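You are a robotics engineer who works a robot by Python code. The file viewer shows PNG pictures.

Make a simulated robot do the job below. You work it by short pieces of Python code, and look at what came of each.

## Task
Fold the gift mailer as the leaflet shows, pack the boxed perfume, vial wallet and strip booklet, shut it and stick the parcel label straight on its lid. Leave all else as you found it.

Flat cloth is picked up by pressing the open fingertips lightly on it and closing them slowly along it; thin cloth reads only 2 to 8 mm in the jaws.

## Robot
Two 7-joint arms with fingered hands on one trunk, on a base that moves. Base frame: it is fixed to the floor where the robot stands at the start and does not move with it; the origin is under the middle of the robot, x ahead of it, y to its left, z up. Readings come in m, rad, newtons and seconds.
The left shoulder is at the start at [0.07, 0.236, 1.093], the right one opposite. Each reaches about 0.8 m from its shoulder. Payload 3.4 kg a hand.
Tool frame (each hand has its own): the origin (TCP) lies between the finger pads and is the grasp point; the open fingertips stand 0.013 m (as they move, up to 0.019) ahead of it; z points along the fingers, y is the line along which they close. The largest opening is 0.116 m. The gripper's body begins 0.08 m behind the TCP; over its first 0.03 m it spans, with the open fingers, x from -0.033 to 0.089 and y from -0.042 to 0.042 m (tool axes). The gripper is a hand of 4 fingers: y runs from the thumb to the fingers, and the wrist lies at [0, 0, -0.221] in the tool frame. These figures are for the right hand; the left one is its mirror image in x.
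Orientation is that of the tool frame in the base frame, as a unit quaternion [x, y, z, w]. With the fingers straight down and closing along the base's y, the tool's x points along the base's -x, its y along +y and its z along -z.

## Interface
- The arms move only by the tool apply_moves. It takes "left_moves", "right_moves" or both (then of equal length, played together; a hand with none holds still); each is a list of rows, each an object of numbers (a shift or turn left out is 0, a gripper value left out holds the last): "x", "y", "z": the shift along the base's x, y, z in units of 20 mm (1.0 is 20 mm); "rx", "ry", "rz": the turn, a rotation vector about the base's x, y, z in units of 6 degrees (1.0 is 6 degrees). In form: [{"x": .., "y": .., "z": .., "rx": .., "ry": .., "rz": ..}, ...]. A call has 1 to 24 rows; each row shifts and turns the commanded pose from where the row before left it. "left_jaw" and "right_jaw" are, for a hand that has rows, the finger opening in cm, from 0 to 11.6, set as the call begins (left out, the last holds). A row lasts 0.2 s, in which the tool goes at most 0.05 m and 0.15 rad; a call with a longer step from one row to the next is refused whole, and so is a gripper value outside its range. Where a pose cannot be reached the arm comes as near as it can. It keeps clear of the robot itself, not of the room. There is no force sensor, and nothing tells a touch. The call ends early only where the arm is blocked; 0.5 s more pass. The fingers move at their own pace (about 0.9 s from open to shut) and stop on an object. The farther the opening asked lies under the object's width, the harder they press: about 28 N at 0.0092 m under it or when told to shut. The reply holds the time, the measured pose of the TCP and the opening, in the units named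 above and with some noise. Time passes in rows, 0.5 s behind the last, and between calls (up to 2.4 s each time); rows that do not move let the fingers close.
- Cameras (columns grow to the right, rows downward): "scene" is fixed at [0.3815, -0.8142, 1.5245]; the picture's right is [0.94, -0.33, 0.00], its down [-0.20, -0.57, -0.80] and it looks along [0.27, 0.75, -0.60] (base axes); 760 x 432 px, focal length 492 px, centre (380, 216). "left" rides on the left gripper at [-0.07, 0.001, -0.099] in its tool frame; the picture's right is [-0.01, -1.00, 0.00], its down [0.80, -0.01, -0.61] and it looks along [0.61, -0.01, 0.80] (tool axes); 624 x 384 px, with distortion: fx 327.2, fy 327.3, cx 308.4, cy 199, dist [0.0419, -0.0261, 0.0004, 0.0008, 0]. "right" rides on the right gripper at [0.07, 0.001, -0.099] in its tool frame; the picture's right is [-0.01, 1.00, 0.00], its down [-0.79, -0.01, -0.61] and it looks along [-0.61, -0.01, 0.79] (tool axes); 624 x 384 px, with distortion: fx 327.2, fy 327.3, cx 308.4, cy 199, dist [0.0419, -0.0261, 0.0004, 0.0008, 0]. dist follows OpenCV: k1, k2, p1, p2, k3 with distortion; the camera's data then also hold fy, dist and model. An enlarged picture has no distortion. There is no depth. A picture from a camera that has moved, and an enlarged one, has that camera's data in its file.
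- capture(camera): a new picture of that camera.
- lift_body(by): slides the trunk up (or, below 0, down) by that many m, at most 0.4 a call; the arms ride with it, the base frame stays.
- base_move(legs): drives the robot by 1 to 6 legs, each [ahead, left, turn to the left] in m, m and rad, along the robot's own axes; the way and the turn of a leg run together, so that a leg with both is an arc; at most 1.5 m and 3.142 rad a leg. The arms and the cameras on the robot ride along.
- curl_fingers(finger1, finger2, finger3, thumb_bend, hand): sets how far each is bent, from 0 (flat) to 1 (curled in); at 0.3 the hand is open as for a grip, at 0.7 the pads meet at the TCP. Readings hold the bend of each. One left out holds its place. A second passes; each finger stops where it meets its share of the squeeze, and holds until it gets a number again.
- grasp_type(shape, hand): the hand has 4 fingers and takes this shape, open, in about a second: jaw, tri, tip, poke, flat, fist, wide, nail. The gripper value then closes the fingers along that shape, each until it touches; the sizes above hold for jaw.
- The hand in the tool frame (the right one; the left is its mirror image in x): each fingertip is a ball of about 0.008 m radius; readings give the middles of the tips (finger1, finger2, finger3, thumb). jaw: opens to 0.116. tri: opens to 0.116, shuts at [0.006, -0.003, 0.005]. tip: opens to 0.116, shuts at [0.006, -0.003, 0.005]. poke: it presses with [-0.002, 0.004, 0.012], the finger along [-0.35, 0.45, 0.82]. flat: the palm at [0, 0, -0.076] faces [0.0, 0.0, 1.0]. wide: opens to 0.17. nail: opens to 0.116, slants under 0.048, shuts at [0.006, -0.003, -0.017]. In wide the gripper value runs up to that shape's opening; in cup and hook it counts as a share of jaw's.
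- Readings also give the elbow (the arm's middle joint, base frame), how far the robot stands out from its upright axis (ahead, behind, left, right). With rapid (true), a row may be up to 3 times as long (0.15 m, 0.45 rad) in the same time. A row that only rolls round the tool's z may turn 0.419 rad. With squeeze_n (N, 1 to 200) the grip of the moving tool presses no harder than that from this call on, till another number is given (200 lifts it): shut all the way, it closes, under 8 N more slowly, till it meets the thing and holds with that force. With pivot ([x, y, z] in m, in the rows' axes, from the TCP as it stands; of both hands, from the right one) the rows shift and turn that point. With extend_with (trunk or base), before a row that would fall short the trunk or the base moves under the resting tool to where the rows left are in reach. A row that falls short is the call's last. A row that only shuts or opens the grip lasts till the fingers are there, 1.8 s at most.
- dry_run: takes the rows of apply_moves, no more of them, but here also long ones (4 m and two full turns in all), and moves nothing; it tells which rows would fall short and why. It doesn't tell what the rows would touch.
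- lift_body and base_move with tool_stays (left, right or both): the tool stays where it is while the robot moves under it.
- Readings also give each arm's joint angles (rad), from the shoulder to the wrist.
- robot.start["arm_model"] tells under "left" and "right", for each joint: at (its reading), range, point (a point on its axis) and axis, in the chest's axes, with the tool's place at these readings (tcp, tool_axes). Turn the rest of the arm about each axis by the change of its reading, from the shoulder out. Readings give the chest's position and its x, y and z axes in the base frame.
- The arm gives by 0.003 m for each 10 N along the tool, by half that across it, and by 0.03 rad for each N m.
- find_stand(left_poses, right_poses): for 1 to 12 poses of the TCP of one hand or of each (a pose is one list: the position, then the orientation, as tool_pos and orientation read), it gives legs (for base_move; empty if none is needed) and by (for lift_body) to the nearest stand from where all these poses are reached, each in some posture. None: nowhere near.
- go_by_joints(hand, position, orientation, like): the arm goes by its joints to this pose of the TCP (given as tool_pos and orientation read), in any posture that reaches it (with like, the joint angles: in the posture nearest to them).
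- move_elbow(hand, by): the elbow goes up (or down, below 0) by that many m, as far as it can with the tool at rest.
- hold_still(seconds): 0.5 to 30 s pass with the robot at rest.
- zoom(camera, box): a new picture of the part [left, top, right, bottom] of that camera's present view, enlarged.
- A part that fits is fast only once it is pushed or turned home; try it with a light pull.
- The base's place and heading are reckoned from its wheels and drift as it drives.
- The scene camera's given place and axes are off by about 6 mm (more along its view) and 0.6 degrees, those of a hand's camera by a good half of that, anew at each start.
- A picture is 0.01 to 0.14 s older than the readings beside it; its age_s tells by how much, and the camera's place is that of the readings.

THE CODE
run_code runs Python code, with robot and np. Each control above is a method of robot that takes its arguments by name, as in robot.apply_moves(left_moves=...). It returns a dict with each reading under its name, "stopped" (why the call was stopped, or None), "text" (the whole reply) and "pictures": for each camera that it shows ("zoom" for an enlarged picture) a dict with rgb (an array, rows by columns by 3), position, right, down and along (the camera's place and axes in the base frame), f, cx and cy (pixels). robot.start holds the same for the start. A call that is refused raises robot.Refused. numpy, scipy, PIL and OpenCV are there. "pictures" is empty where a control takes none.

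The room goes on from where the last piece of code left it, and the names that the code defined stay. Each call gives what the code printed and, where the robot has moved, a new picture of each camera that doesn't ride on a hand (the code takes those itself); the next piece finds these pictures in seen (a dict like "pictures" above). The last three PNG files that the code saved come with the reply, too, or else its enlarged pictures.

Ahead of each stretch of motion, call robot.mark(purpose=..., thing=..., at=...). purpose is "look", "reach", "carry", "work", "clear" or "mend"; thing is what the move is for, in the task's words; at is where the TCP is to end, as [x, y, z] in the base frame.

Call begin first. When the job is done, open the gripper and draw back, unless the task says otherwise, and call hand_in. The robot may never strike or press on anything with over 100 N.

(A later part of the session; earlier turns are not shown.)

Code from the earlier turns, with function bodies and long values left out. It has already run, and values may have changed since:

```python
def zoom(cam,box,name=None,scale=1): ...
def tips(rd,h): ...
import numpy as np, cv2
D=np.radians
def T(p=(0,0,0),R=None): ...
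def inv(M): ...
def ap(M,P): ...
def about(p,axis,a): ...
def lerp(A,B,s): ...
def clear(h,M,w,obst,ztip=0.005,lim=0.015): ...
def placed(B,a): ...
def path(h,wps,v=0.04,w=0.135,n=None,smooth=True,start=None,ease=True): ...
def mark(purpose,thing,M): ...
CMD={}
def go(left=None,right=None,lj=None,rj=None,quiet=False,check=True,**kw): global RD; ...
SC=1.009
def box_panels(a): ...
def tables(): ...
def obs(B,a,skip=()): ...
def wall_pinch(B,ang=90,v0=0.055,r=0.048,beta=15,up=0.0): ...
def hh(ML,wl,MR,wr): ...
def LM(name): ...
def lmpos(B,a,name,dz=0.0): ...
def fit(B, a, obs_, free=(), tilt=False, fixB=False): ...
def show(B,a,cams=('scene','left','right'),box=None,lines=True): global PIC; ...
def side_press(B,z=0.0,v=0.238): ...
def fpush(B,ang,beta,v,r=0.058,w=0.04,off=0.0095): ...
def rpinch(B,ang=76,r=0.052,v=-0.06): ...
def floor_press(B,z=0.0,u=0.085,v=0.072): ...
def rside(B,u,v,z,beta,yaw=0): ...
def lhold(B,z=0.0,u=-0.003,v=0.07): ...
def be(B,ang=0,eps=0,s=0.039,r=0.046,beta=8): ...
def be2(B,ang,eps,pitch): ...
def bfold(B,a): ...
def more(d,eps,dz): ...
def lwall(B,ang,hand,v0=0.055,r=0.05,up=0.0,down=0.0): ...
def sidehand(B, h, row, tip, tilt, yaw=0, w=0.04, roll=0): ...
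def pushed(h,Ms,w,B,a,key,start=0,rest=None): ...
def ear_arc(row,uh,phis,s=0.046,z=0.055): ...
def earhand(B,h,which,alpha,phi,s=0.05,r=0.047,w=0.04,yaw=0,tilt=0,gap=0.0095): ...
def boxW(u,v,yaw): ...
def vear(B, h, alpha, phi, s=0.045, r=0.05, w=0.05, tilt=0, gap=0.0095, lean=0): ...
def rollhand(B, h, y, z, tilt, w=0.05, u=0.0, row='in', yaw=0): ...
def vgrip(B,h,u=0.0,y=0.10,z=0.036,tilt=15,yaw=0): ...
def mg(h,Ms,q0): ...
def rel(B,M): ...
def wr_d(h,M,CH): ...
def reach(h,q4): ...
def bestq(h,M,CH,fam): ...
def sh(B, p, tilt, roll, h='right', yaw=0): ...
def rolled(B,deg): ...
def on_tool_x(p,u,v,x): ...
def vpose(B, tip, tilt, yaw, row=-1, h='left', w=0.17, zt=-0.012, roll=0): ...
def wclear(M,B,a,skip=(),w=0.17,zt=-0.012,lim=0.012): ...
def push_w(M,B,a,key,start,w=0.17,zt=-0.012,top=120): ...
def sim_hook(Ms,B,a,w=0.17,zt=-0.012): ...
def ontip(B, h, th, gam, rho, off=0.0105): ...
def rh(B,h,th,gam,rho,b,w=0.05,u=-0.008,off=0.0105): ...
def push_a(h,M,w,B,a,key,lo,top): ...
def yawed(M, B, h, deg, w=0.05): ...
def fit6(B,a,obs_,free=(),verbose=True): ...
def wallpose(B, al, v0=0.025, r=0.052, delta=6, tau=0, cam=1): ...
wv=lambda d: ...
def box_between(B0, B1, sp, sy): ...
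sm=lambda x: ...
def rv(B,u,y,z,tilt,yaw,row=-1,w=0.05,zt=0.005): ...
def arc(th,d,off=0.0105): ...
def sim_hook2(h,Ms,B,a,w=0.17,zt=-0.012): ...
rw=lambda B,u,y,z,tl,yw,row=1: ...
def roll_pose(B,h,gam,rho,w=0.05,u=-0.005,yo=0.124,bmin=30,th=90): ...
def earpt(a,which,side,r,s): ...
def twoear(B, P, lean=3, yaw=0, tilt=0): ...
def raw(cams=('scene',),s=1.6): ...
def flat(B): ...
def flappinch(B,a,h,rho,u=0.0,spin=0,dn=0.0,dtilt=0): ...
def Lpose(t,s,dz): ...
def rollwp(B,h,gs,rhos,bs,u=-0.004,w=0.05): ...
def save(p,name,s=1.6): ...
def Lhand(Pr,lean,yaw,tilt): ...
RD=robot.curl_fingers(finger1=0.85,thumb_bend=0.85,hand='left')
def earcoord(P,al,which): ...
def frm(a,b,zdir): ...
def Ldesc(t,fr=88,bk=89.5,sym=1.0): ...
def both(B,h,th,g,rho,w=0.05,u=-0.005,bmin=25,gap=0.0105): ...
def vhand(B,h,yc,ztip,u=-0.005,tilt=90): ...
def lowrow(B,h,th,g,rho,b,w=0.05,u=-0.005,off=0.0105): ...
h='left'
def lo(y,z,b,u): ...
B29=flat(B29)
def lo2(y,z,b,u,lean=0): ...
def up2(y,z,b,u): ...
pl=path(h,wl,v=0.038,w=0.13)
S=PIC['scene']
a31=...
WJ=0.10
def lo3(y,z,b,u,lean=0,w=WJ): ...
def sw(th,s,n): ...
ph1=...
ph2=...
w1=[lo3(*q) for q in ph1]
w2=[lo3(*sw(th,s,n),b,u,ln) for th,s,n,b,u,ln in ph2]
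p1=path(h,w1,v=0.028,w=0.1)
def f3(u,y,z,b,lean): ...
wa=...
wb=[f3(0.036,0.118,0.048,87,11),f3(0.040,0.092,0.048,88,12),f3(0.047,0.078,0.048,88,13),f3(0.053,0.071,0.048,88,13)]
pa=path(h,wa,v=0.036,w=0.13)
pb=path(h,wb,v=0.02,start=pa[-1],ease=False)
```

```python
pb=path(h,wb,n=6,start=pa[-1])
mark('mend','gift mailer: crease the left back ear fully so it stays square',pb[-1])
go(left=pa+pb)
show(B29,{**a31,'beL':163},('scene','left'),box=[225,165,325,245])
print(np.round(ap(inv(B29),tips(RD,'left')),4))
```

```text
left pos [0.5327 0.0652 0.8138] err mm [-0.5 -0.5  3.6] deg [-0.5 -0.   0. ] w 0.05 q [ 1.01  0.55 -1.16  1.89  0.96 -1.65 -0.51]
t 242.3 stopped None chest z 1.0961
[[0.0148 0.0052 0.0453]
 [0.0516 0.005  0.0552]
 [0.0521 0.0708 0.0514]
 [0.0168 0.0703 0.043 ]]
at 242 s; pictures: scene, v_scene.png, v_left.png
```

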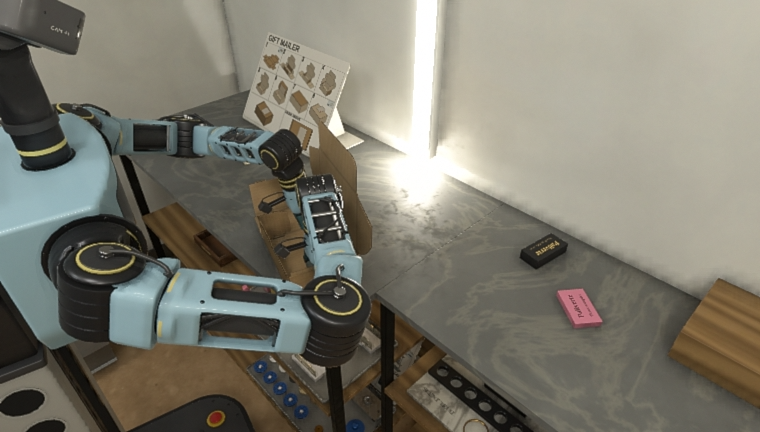

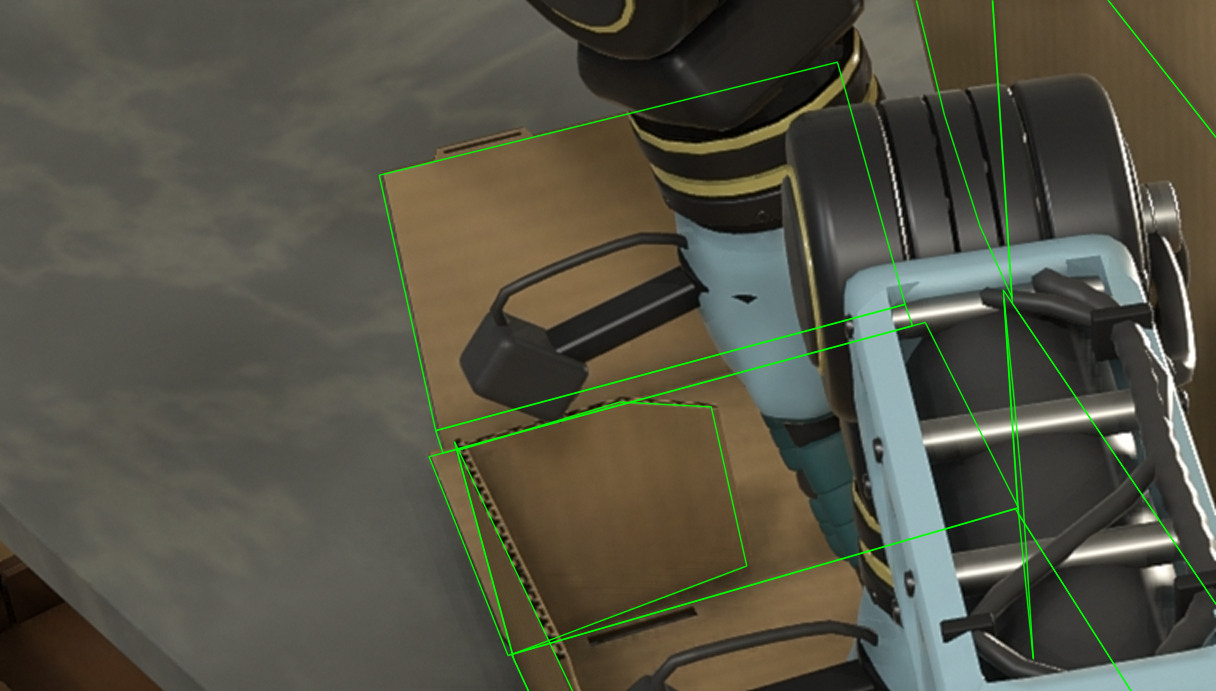

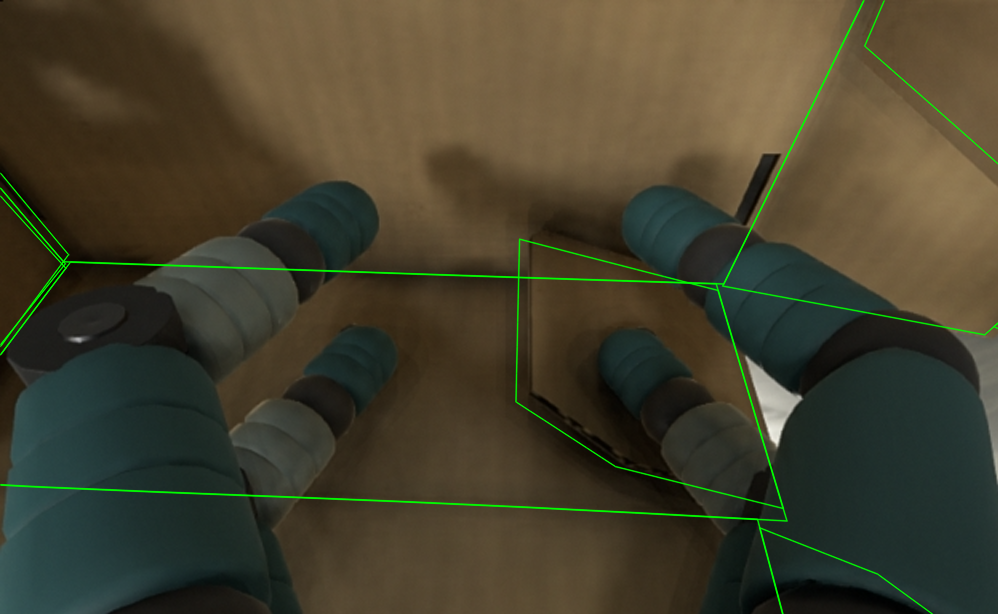

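```python
M1=T(B29[:3,:3]@np.array([-0.012,0,0.052]))@CMD['left']
Mapp=rh(B29,h,13,52,0.060,52,u=-0.005,off=0.022)
wl=[M1,vhand(B29,h,0.085,0.125,u=0.005,tilt=80),up2(0.17,0.145,62,-0.003),up2(0.245,0.115,54,-0.005),Mapp]
pl=path(h,wl,v=0.04,w=0.13); print(len(pl))
a32={**a31,'beL':90}
mark('reach','gift mailer: left side flap',pl[-1])
go(left=pl)
show(B29,a32,('scene',),box=[225,165,325,245])
```

```text
11
left pos [0.4681 0.2953 0.8172] err mm [-1.3  2.9  4.5] deg [-0.8  0.  -0.2] w 0.05 q [ 0.65  1.14 -0.68  1.49  1.91 -1.51 -1.51]
t 245.9 stopped None chest z 1.094
at 246 s; pictures: scene, v_scene.png
```

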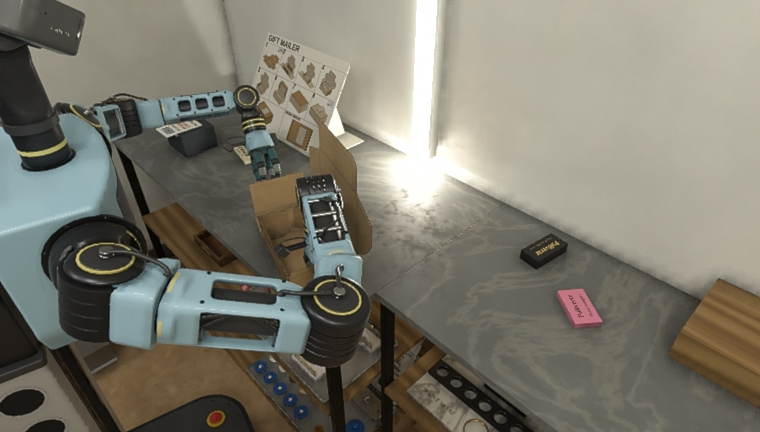

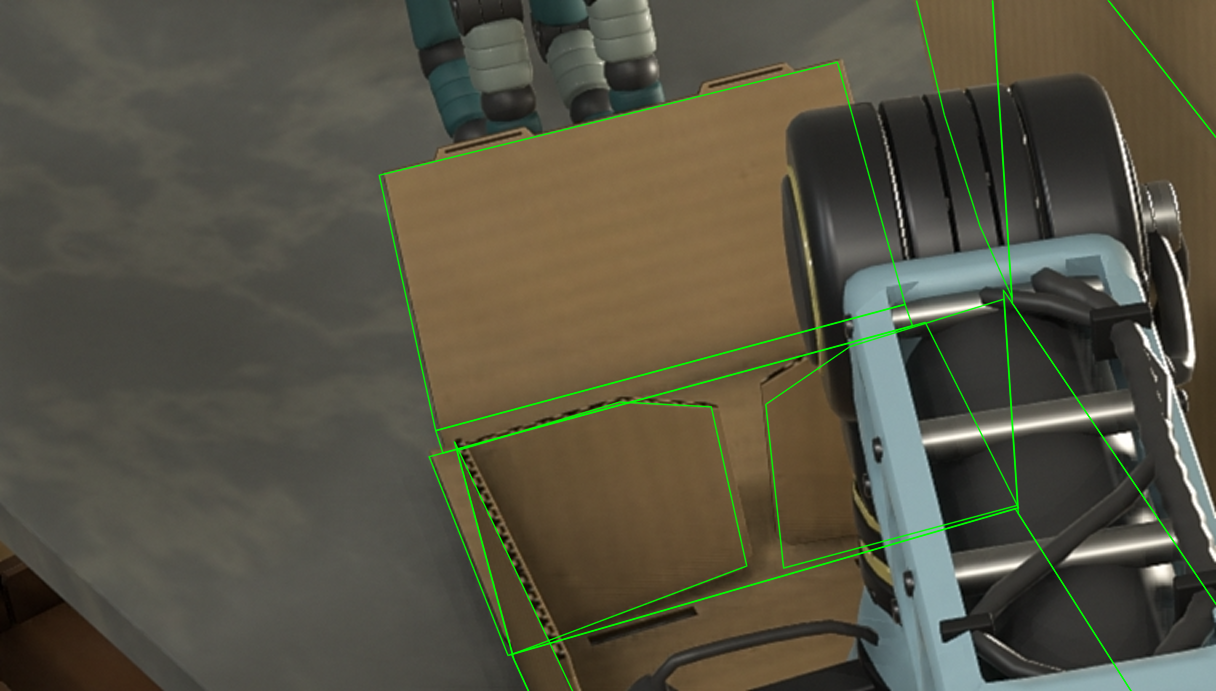

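```python
S=PIC['scene']
B32,a32=fit(B29,a32,[(S,1.6,'beAL',(762,383)),(S,1.6,'beLowL',(779,543)),(S,1.6,'feAL',(718,406)),(S,1.6,'inFL',(384,175)),(S,1.6,'outFL',(431,455)),(S,1.6,'inBL',(842,60)),(S,1.6,'frontTopL',(458,441)),(S,1.6,'slotFL',(643,625))],free=('beL','feL','outL','inL')); B32=flat(B32)
def up2(y,z,b,u): return rollhand(B32,'left',y,z,b,w=0.05,u=u,row='in')
wl=[up2(0.220,0.072,50,-0.005),up2(0.196,0.086,48,-0.005),up2(0.173,0.099,47,-0.005),up2(0.152,0.106,46,-0.005)]
pl=path(h,wl,v=0.018); print(len(pl))
MR=T([0,0,0.0012])@CMD['right']
mark('work','gift mailer: raise the left side wall',pl[-1])
go(left=pl,right=[MR]*len(pl),squeeze_n=5)
a33={**a32,'outL':41,'inL':86}
show(B32,a33,('scene','left'),box=[225,165,325,245]); raw(('scene',))
print(RD['right_fingertips'])
```

```text
box W [-0.1321  0.0181  0.7605] yaw -14.8 tilt [ 0. -0.] {'front': 86.7, 'back': 88.6, 'lid': 0.0, 'beR': 90.0, 'inR': 180.0, 'feR': 90.0, 'feL': 87.0, 'beL': 82.4, 'outL': 12.9, 'inL': 53.0, 'outR': 90.0}
resid mm {'beAL': 0.8, 'beLowL': 0.7, 'feAL': 0.7, 'inFL': 0.2, 'outFL': 0.5, 'inBL': 0.4, 'frontTopL': 1.2, 'slotFL': 0.2}
7
left pos [0.4809 0.201  0.8511] err mm [ 0.4 -0.9  3.9] deg [-0.8 -0.1  0.1] w 0.0499 q [ 0.64  1.08 -0.65  1.71  1.93 -1.41 -1.27]
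right pos [ 0.5151 -0.0892  0.7964] err mm [1.5 3.3 3.7] deg [ 0.1  0.  -0.1] w 0.0165 q [ 1.26  0.57 -1.46  1.86  1.3  -1.59 -0.19]
t 247.7 stopped None chest z 1.094
[[0.0184, 0.0128, 0.0028], [-0.0188, 0.0134, 0.0029], [-0.0195, -0.0103, 0.0024], [0.0195, -0.0103, 0.002]]
at 248 s; pictures: scene, v_scene.png, v_left.png, raw_scene.png
```

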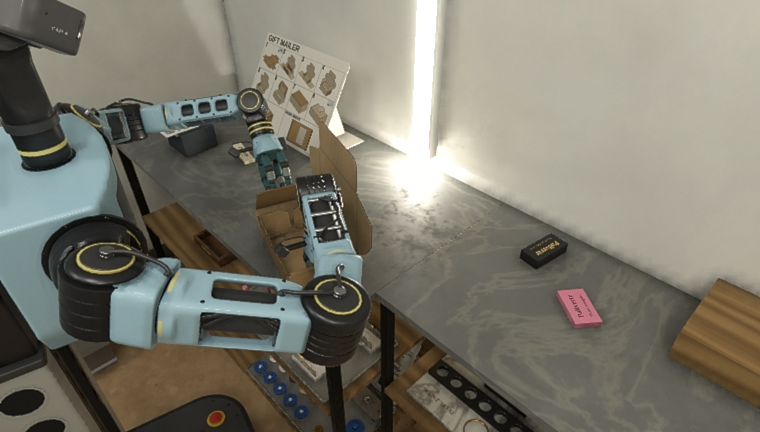

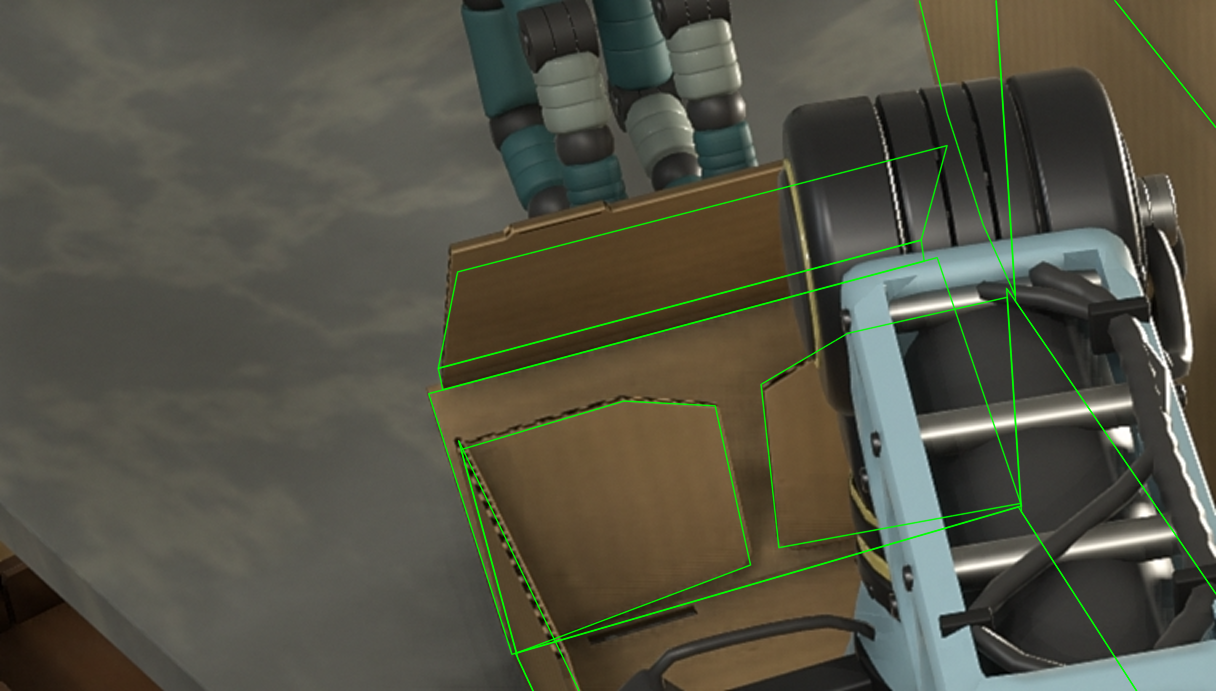

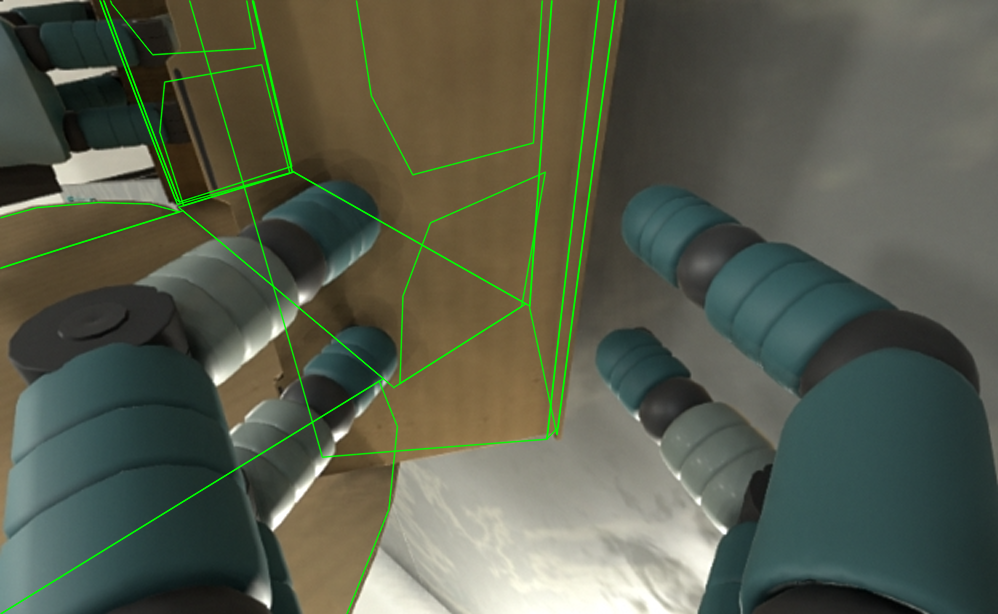

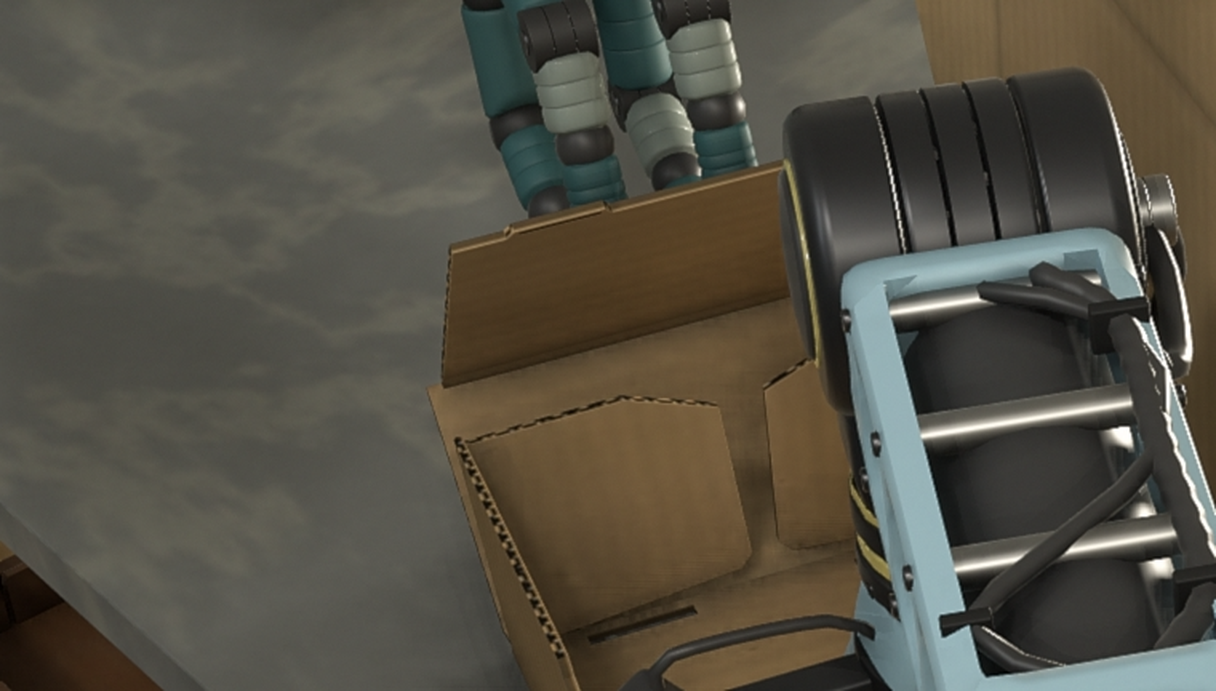

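```python
S,L=PIC['scene'],PIC['left']
_,a33=fit(B32,a33,[(S,1.6,'beAL',(765,388)),(S,1.6,'inFL',(451,246)),(S,1.6,'outFL',(428,389)),(L,1.6,'outBL',(559,438)),(L,1.6,'inBL',(325,476))],free=('beL','outL','inL'),fixB=True)
M=box_panels(a33)['inL'][0]; print(np.round(ap(inv(B32@M),tips(RD,'left'))-[0,0.198*SC,0],4))
st=[(55,77,.046),(65,77,.044),(75,79,.043),(83,83,.042),(88,89,.042),(90,96,.042),(90.3,104,.042),(90.3,112,.043)]
wp=[]
for (th,g,rho),bm in zip(st,(35,33,24,24,24,24,24,24)):
    M,b,f,zo=both(B32,h,th,g,rho,bmin=bm); wp.append(M)
    print(th,g,round(b),round(f*1000,1),round(zo,3),np.round(ap(inv(B32),M[:3,3]),3),clear(h,M,0.05,{**obs(B32,{**a33,'outL':th,'inL':g,'beL':90,'feL':90}),**tables()},lim=0.005))
```

```text
box W [-0.1321  0.0181  0.7605] yaw -14.8 tilt [0. 0.] {'front': 86.7, 'back': 88.6, 'lid': 0.0, 'beR': 90.0, 'inR': 180.0, 'feR': 90.0, 'feL': 87.0, 'beL': 83.7, 'outL': 40.1, 'inL': 80.5, 'outR': 90.0}
resid mm {'beAL': 0.8, 'inFL': 0.9, 'outFL': 1.3, 'outBL': 1.6, 'inBL': 0.1}
[[-0.0238  0.0559 -0.0053]
 [ 0.0143  0.0565 -0.0066]
 [ 0.0139 -0.0063 -0.0235]
 [-0.0223 -0.007  -0.0219]]
55 77 35 4.7 0.06 [-0.005  0.159  0.09 ] [('inL', 'f+1+1_2', 1)]
65 77 33 0.6 0.059 [-0.005  0.14   0.09 ] [('outL', 'f+1-1_2', 2), ('inL', 'f+1+1_2', 1)]
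75 79 42 0.0 0.063 [-0.005  0.123  0.09 ] [('outL', 'f-1-1_2', 1), ('inL', 'f+1+1_2', 1)]
83 83 50 0.1 0.063 [-0.005  0.11   0.088] [('outL', 'f+1-1_2', 1), ('inL', 'f+1+1_2', 1)]
88 89 58 0.1 0.063 [-0.005  0.102  0.084] [('outL', 'f+1-1_2', 1), ('inL', 'f+1+1_2', 1)]
90 96 63 0.1 0.06 [-0.005  0.098  0.08 ] [('feL', 'f-1-1_2', 4), ('beL', 'f+1-1_2', 4), ('outL', 'f+1-1_2', 1), ('inL', 'f+1+1_2', 1)]
90.3 104 64 0.1 0.055 [-0.005  0.097  0.074] [('feL', 'f-1-1_2', 3), ('beL', 'f+1-1_2', 3), ('outL', 'f-1-1_2', 1), ('inL', 'f+1+1_2', 1)]
90.3 112 66 0.0 0.05 [-0.005  0.097  0.068] [('feL', 'f-1-1_2', 3), ('beL', 'f+1-1_2', 3), ('outL', 'f+1-1_2', 1), ('inL', 'f+1+1_2', 1)]
at 248 s; pictures: none, as the robot has not moved
```

```python
wp[0]=both(B32,h,55,77,.047,bmin=24)[0]; wp[1]=both(B32,h,65,77,.044,bmin=24)[0]
wl=[up2(0.150,0.110,27,-0.005)]+wp
pl=path(h,wl,v=0.013,w=0.1); print(len(pl))
MR=T([0,0,-0.001])@CMD['right']
mark('work','gift mailer: roll the left inner panel over the ears',pl[-1])
go(left=pl,right=[MR]*len(pl),squeeze_n=20)
a34={**a33,'outL':90,'inL':112,'beL':90,'feL':90}
show(B32,a34,('scene','left'),box=[225,165,345,260])
print(RD['right_fingertips']); print(np.round(ap(inv(B32),tips(RD,'left')),4))
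```

```text
13
left pos [0.4903 0.1312 0.8646] err mm [ 0.4 11.3 35.9] deg [-2.3 -0.2  0.5] w 0.0764 q [ 0.92  0.92 -0.88  1.9   1.59 -1.51 -0.82]
right pos [ 0.5154 -0.0928  0.7962] err mm [ 1.8 -0.3  4.5] deg [-0.1  0.1 -0.2] w 0.0138 q [ 1.25  0.57 -1.46  1.86  1.3  -1.59 -0.2 ]
t 250.8 stopped stopped in row 13 (left hand): the arm was blocked; the commanded pose is now the measured one chest z 1.0945
Traceback (most recent call last):
  File "code217", line 6, in <module>
    go(left=pl,right=[MR]*len(pl),squeeze_n=20)
    ~~^^^^^^^^^^^^^^^^^^^^^^^^^^^^^^^^^^^^^^^^^
RuntimeError: stopped: stopped in row 13 (left hand): the arm was blocked; the commanded pose is now the measured one
at 251 s; pictures: scene
```

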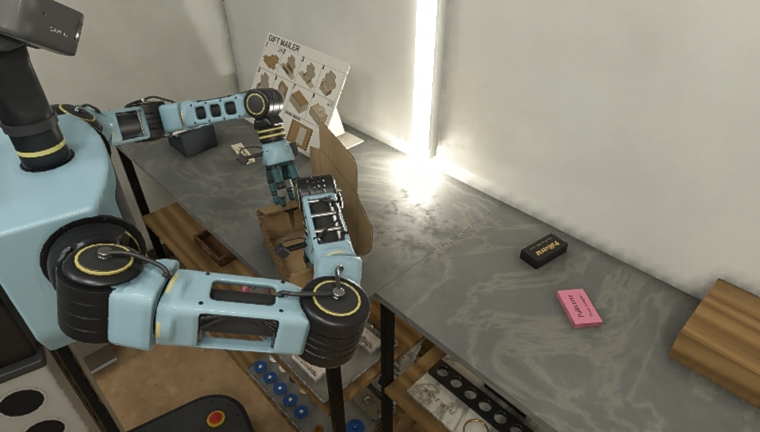

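```python
print(RD['text'][:420]); print(np.round(ap(inv(B32),tips(RD,'left')),4)); print(RD['right_fingertips'])
a34={**a33,'outL':60,'inL':110}
show(B32,a34,('scene','left'),box=[235,170,325,245]); raw(('scene','left'))
```

```text
clock: 250.8
left_tool_pos: [0.4903, 0.1312, 0.8646]
left_orientation: [0.972, 0.06, 0.013, 0.227]
left_width: 0.0764
left_shape: wide
left_bend: [0.54, 0.53, 0.4, 0.39]
left_fingertips: [[-0.019, 0.0321, 0.0049], [0.0188, 0.0326, 0.0037], [0.0188, -0.0522, 0.0057], [-0.0193, -0.0521, 0.0056]]
left_joint angles: [0.922, 0.915, -0.881, 1.899, 1.592, -1.513, -0.82]
left_elbow: [0.2179, 0.3692, 0.9984]
right_tool_pos: [
[[-0.022   0.0768  0.114 ]
 [ 0.0158  0.0771  0.1152]
 [ 0.0151  0.1523  0.0758]
 [-0.023   0.1519  0.076 ]]
[[0.0192, 0.0104, 0.0017], [-0.0193, 0.0112, 0.0023], [-0.0191, -0.0086, 0.0021], [0.0195, -0.0086, 0.0019]]
at 252 s; pictures: v_left.png, raw_scene.png, raw_left.png
```

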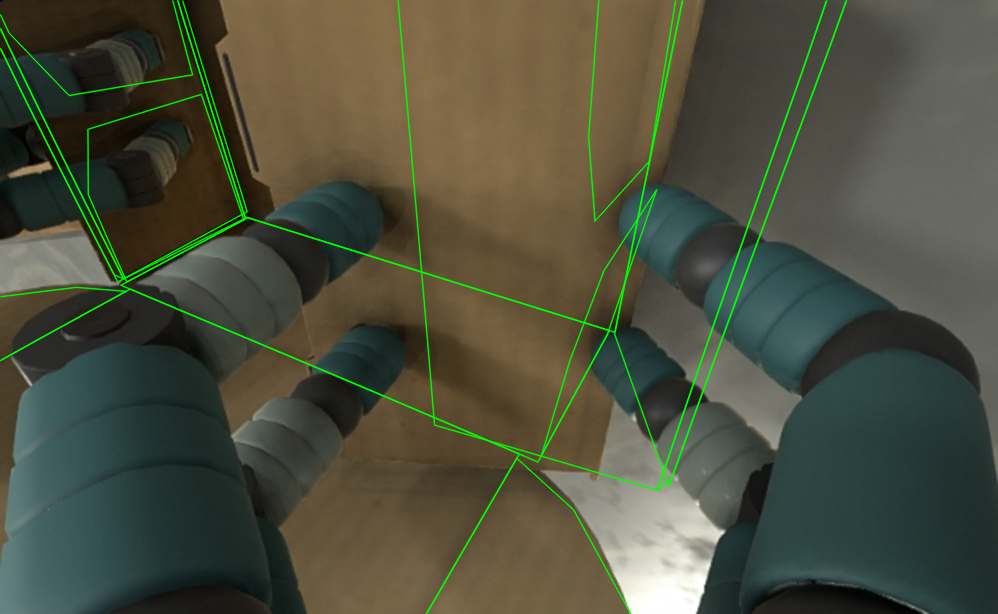

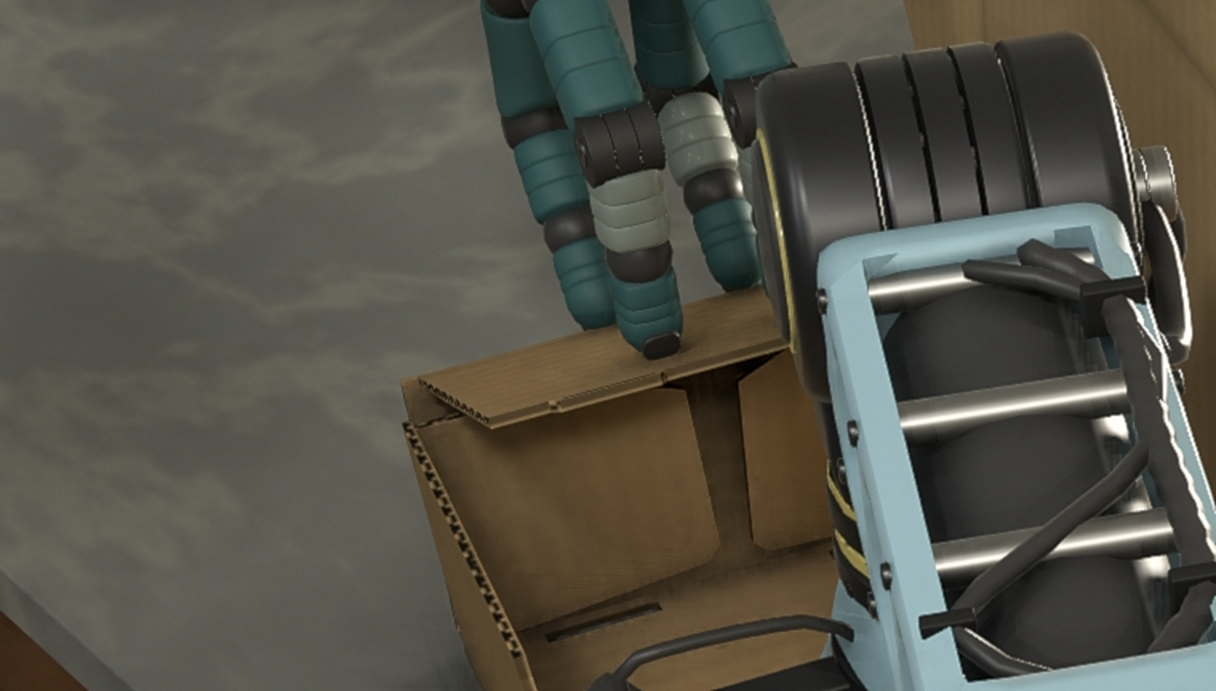

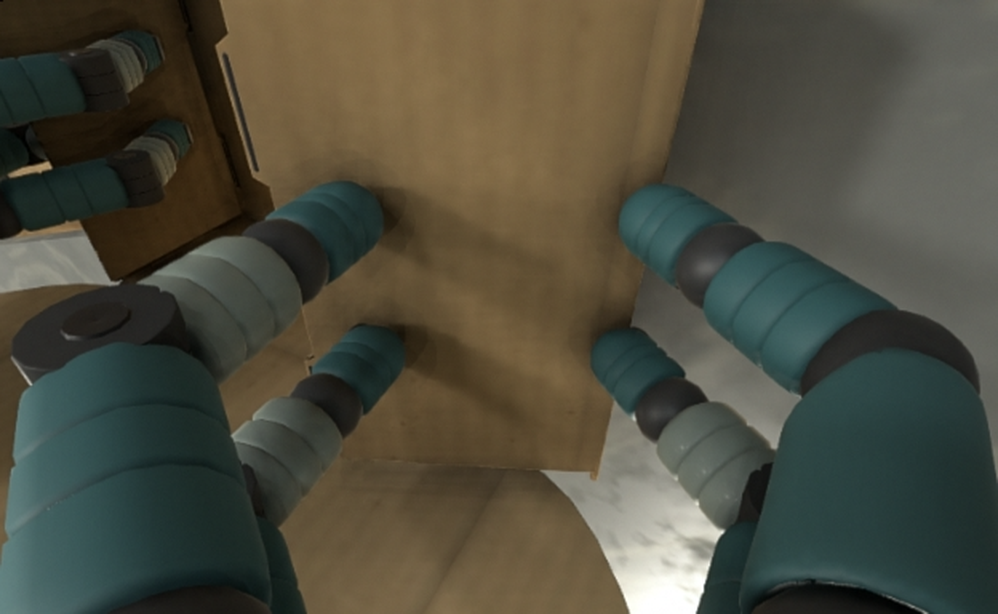

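```python
r_=robot.capture(camera='left'); print([k for k in r_ if 'left' in k], r_.get('left_fingertips'), r_.get('left_tool_pos'))
S,L=PIC['scene'],PIC['left']
B34,a34=fit(B32,{**a33,'outL':70,'inL':85},[(S,1.6,'inFL',(492,426)),(S,1.6,'outFL',(402,383)),(S,1.6,'frontTopL',(407,425)),(S,1.6,'slotFL',(605,622)),(S,1.6,'feLowL',(720,562)),(S,1.6,'beLowL',(753,549)),(L,1.6,'outBL',(596,478)),(L,1.6,'inBL',(327,458))],free=('beL','feL','outL','inL')); B34=flat(B34)
show(B34,a34,('scene','left'),box=[235,170,325,245])
z_=zoom('left',[20,0,200,200]); save(z_,'z1.png')
```

```text
[] None None
box W [-0.1303  0.018   0.7605] yaw -14.1 tilt [ 0. -0.] {'front': 86.7, 'back': 88.6, 'lid': 0.0, 'beR': 90.0, 'inR': 180.0, 'feR': 90.0, 'feL': 92.1, 'beL': 89.7, 'outL': 80.0, 'inL': 76.0, 'outR': 90.0}
resid mm {'inFL': 1.2, 'outFL': 1.8, 'frontTopL': 0.5, 'slotFL': 1.2, 'feLowL': 0.2, 'beLowL': 0.0, 'outBL': 4.0, 'inBL': 4.6}
at 252 s; pictures: v_scene.png, v_left.png, z1.png
```

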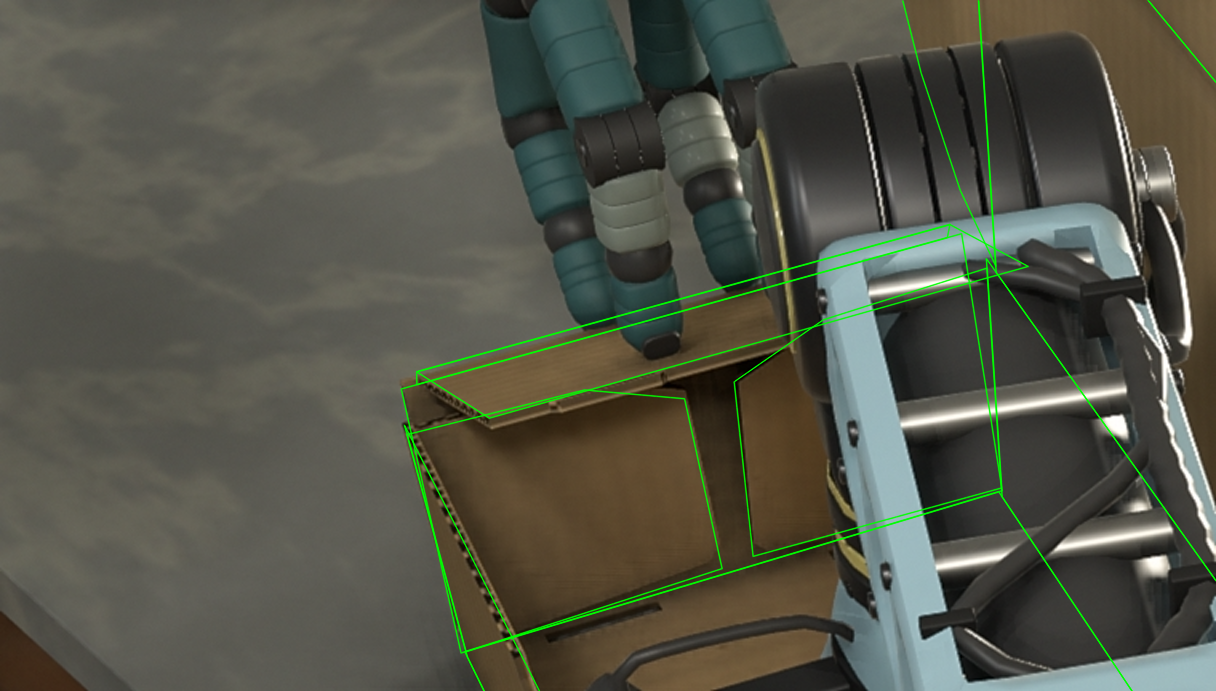

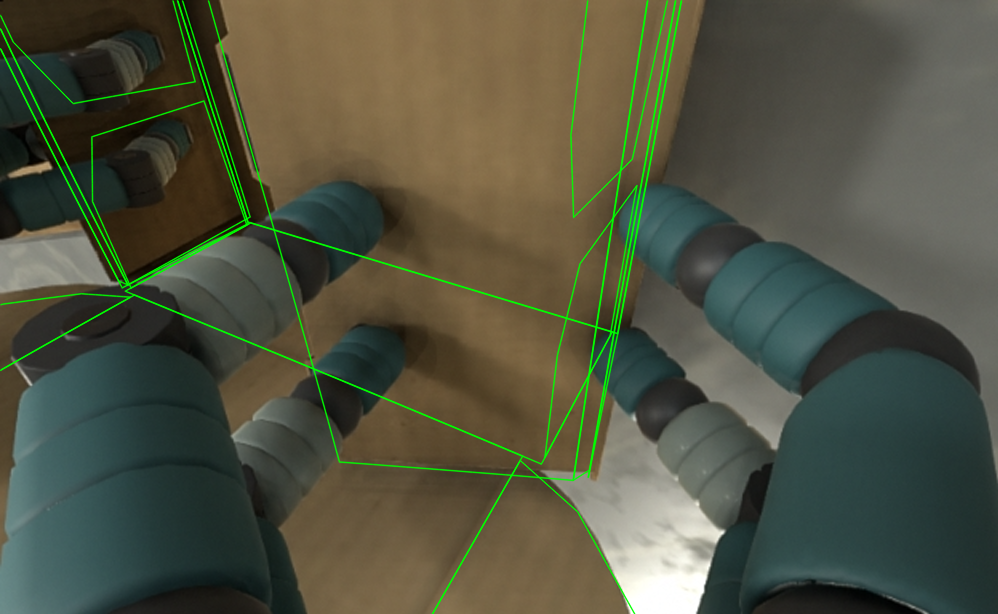

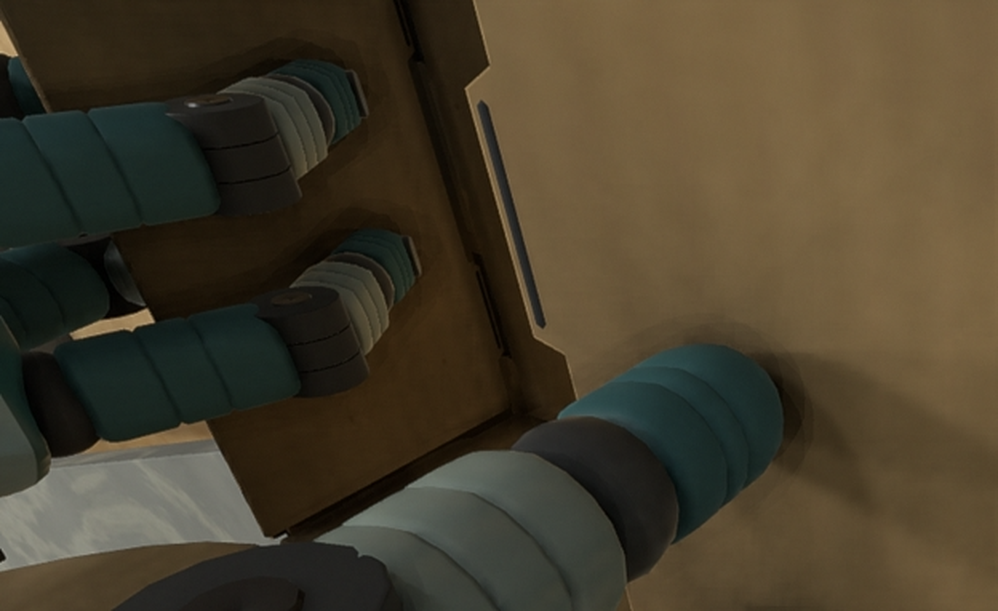

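```python
B34=flat(lerp(B32,B34,0.5))
def up3(y,z,b,u=-0.005,w=0.07): return rollhand(B34,'left',y,z,b,w=w,u=u,row='in')
print(np.round(ap(inv(B34)@CMD['left'],[[0,0.043,0.005],[0,-0.043,0.005]]),4))
wl=[up3(0.069,0.116,56),up3(0.067,0.114,50),up3(0.058,0.106,51.5),up3(0.052,0.094,58),up3(0.051,0.082,59.5)]
pl=path(h,wl,v=0.012,w=0.08); print(len(pl))
for M in pl: print(np.round(ap(inv(B34)@M,[[0,0.043,0.005],[0,-0.043,0.005]]),4)[:,1:].tolist())
mark('work','gift mailer: roll the left inner panel over the ears',pl[-1])
go(left=pl[:4],lj=0.07)
show(B34,{**a34,'outL':85,'inL':75},('scene','left'),box=[235,170,325,245])
print(np.round(ap(inv(B34),tips(RD,'left')),4))
```

```text
[[-0.0034  0.0669  0.1187]
 [-0.0036  0.144   0.0806]]
8
[[0.0676, 0.1178], [0.1431, 0.0765]]
[[0.0687, 0.1164], [0.141, 0.0699]]
[[0.0693, 0.116], [0.1382, 0.0645]]
[[0.0663, 0.1133], [0.1322, 0.0581]]
[[0.0577, 0.1054], [0.1252, 0.0521]]
[[0.0535, 0.0989], [0.1246, 0.0504]]
[[0.0514, 0.0888], [0.125, 0.0443]]
[[0.051, 0.082], [0.1251, 0.0384]]
left pos [0.4894 0.1246 0.847 ] err mm [-0.  -1.2 -3. ] deg [-1.3 -0.6  0.2] w 0.07 q [ 0.73  0.98 -0.79  1.85  1.77 -1.31 -1.03]
t 254.5 stopped None chest z 1.0952
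[[-0.0242  0.0641  0.1115]
 [ 0.0138  0.0666  0.1118]
 [ 0.0135  0.1316  0.055 ]
 [-0.0245  0.1309  0.0542]]
at 254 s; pictures: scene, v_scene.png, v_left.png
```

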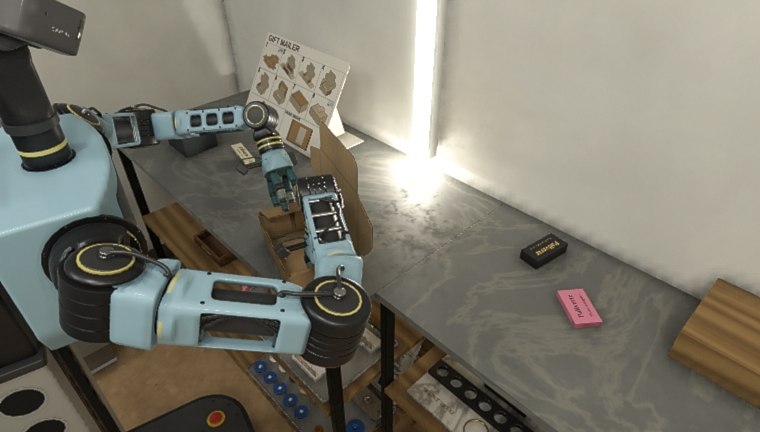

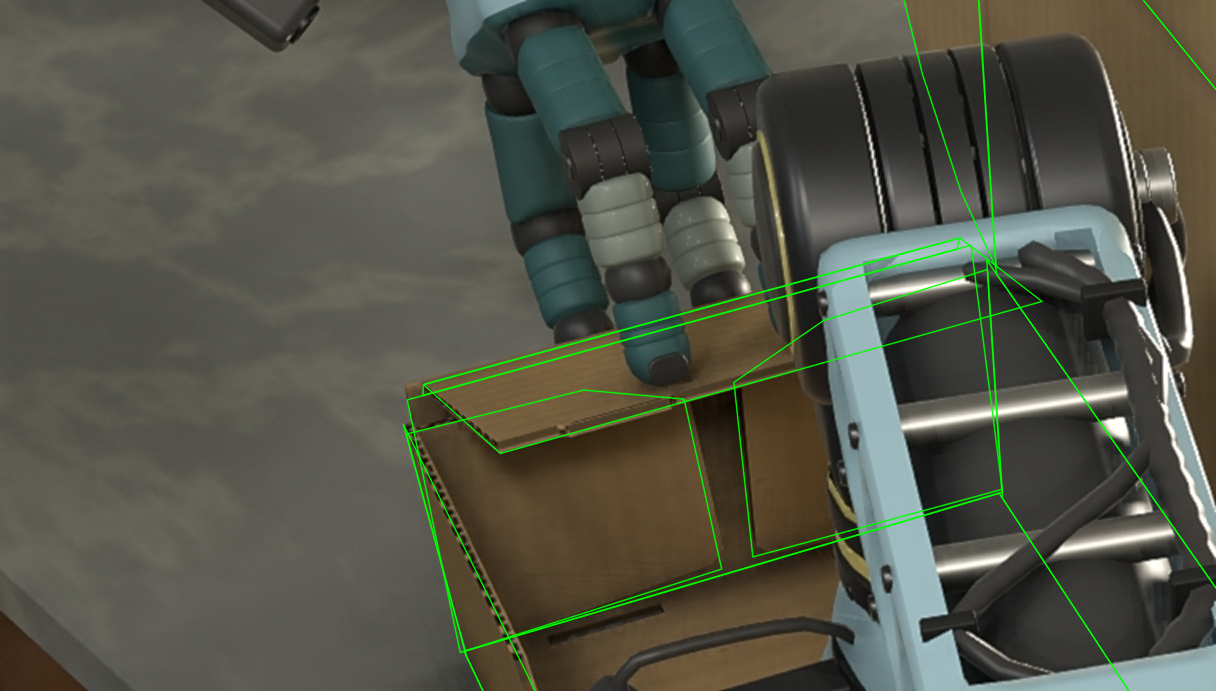

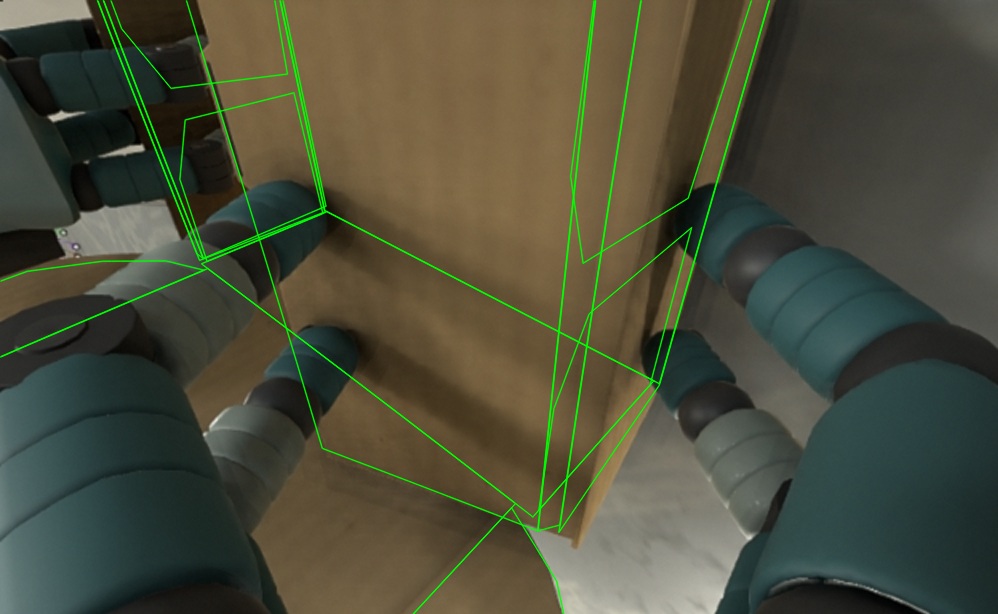

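```python
OFF=T([0,0.001,0.002])
go(left=[OFF@M for M in pl[4:]])
show(B34,{**a34,'outL':90,'inL':104},('scene','left'),box=[235,170,325,245])
print(np.round(ap(inv(B34),tips(RD,'left')),4))
```

```text
left pos [0.4918 0.1137 0.8255] err mm [ 0.9 -1.3 -1.5] deg [-1.5 -0.2 -0.5] w 0.0684 q [ 0.8   0.9  -0.89  1.87  1.58 -1.37 -0.91]
t 255.9 stopped None chest z 1.0952
[[-0.0226  0.0504  0.0848]
 [ 0.0146  0.0516  0.0842]
 [ 0.0147  0.1241  0.0384]
 [-0.0221  0.1249  0.0382]]
at 256 s; pictures: scene, v_scene.png, v_left.png
```

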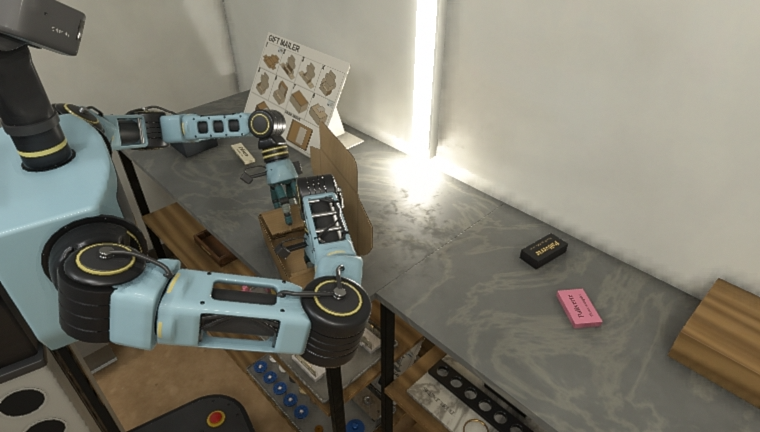

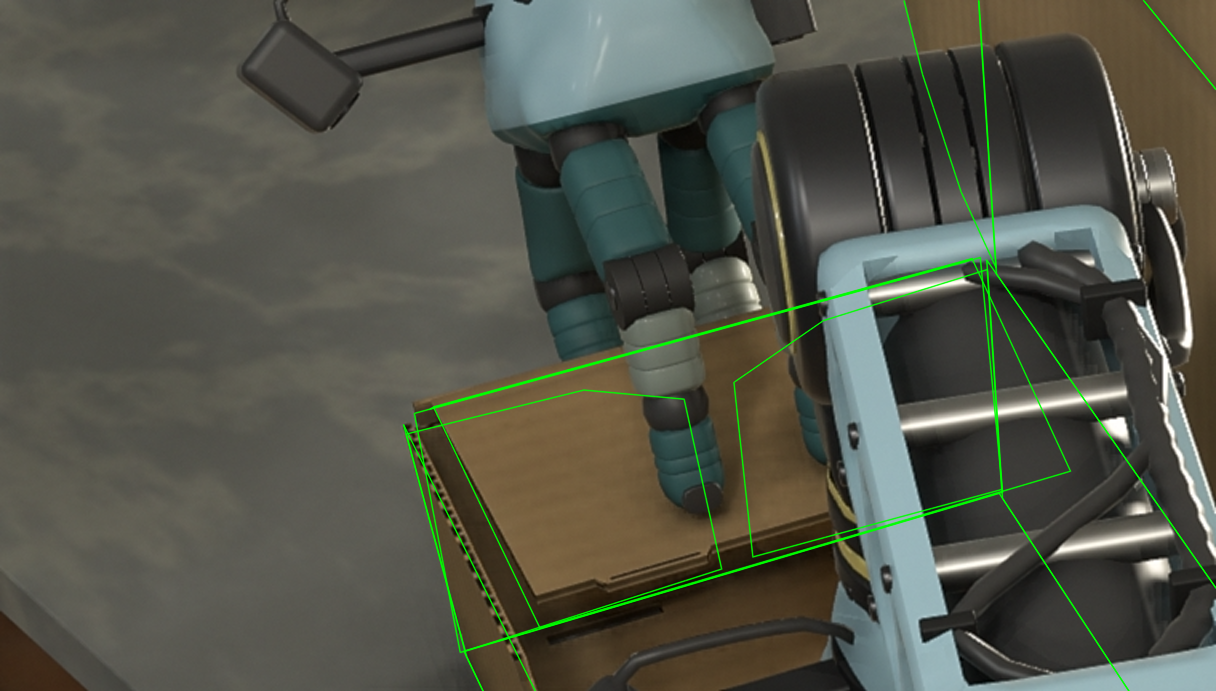

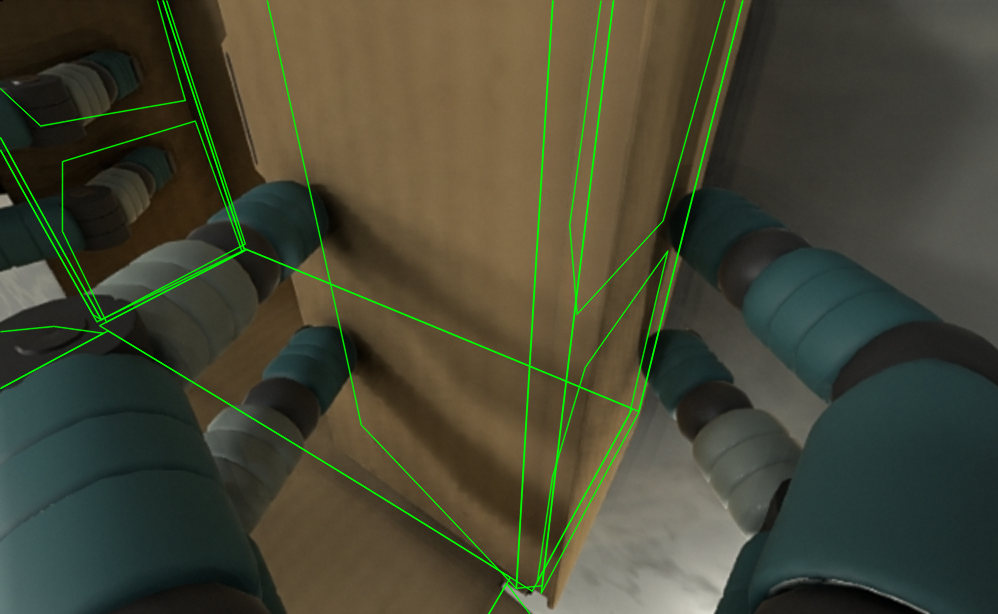

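```python
B35=T(B34[:3,1]*0.001)@B34
OFF=T([0,0,0.001])
st=[(90.3,110,.047),(90.3,119,.047),(90.3,128,.052)]
wp=[OFF@both(B35,h,th,g,rho)[0] for th,g,rho in st]
pl=[wp[0]]+path(h,wp[1:],n=4,start=wp[0])
for M in pl: print(np.round(ap(inv(B34)@M,[[0,0.033,0.005],[0,-0.033,0.005]]),4)[:,1:].tolist())
pl=[lerp(CMD[h],wp[0],0.7)]+pl
mark('work','gift mailer: roll the left inner panel over the ears',pl[-1])
go(left=pl,lj=0.05,squeeze_n=8)
show(B34,{**a34,'outL':90,'inL':128},('scene','left'),box=[235,170,325,245])
print(np.round(ap(inv(B34),tips(RD,'left')),4))
```

```text
[[0.0616, 0.0783], [0.1257, 0.0626]]
[[0.0621, 0.0762], [0.1258, 0.0587]]
[[0.0628, 0.0676], [0.1258, 0.0482]]
[[0.0619, 0.0618], [0.1258, 0.0454]]
[[0.0614, 0.0598], [0.1258, 0.0452]]
Traceback (most recent call last):
  File "code222", line 9, in <module>
    go(left=pl,lj=0.05,squeeze_n=8)
    ~~^^^^^^^^^^^^^^^^^^^^^^^^^^^^^
Refused: row 1 steps farther than a row can; nothing moved
at 256 s; pictures: scene
```

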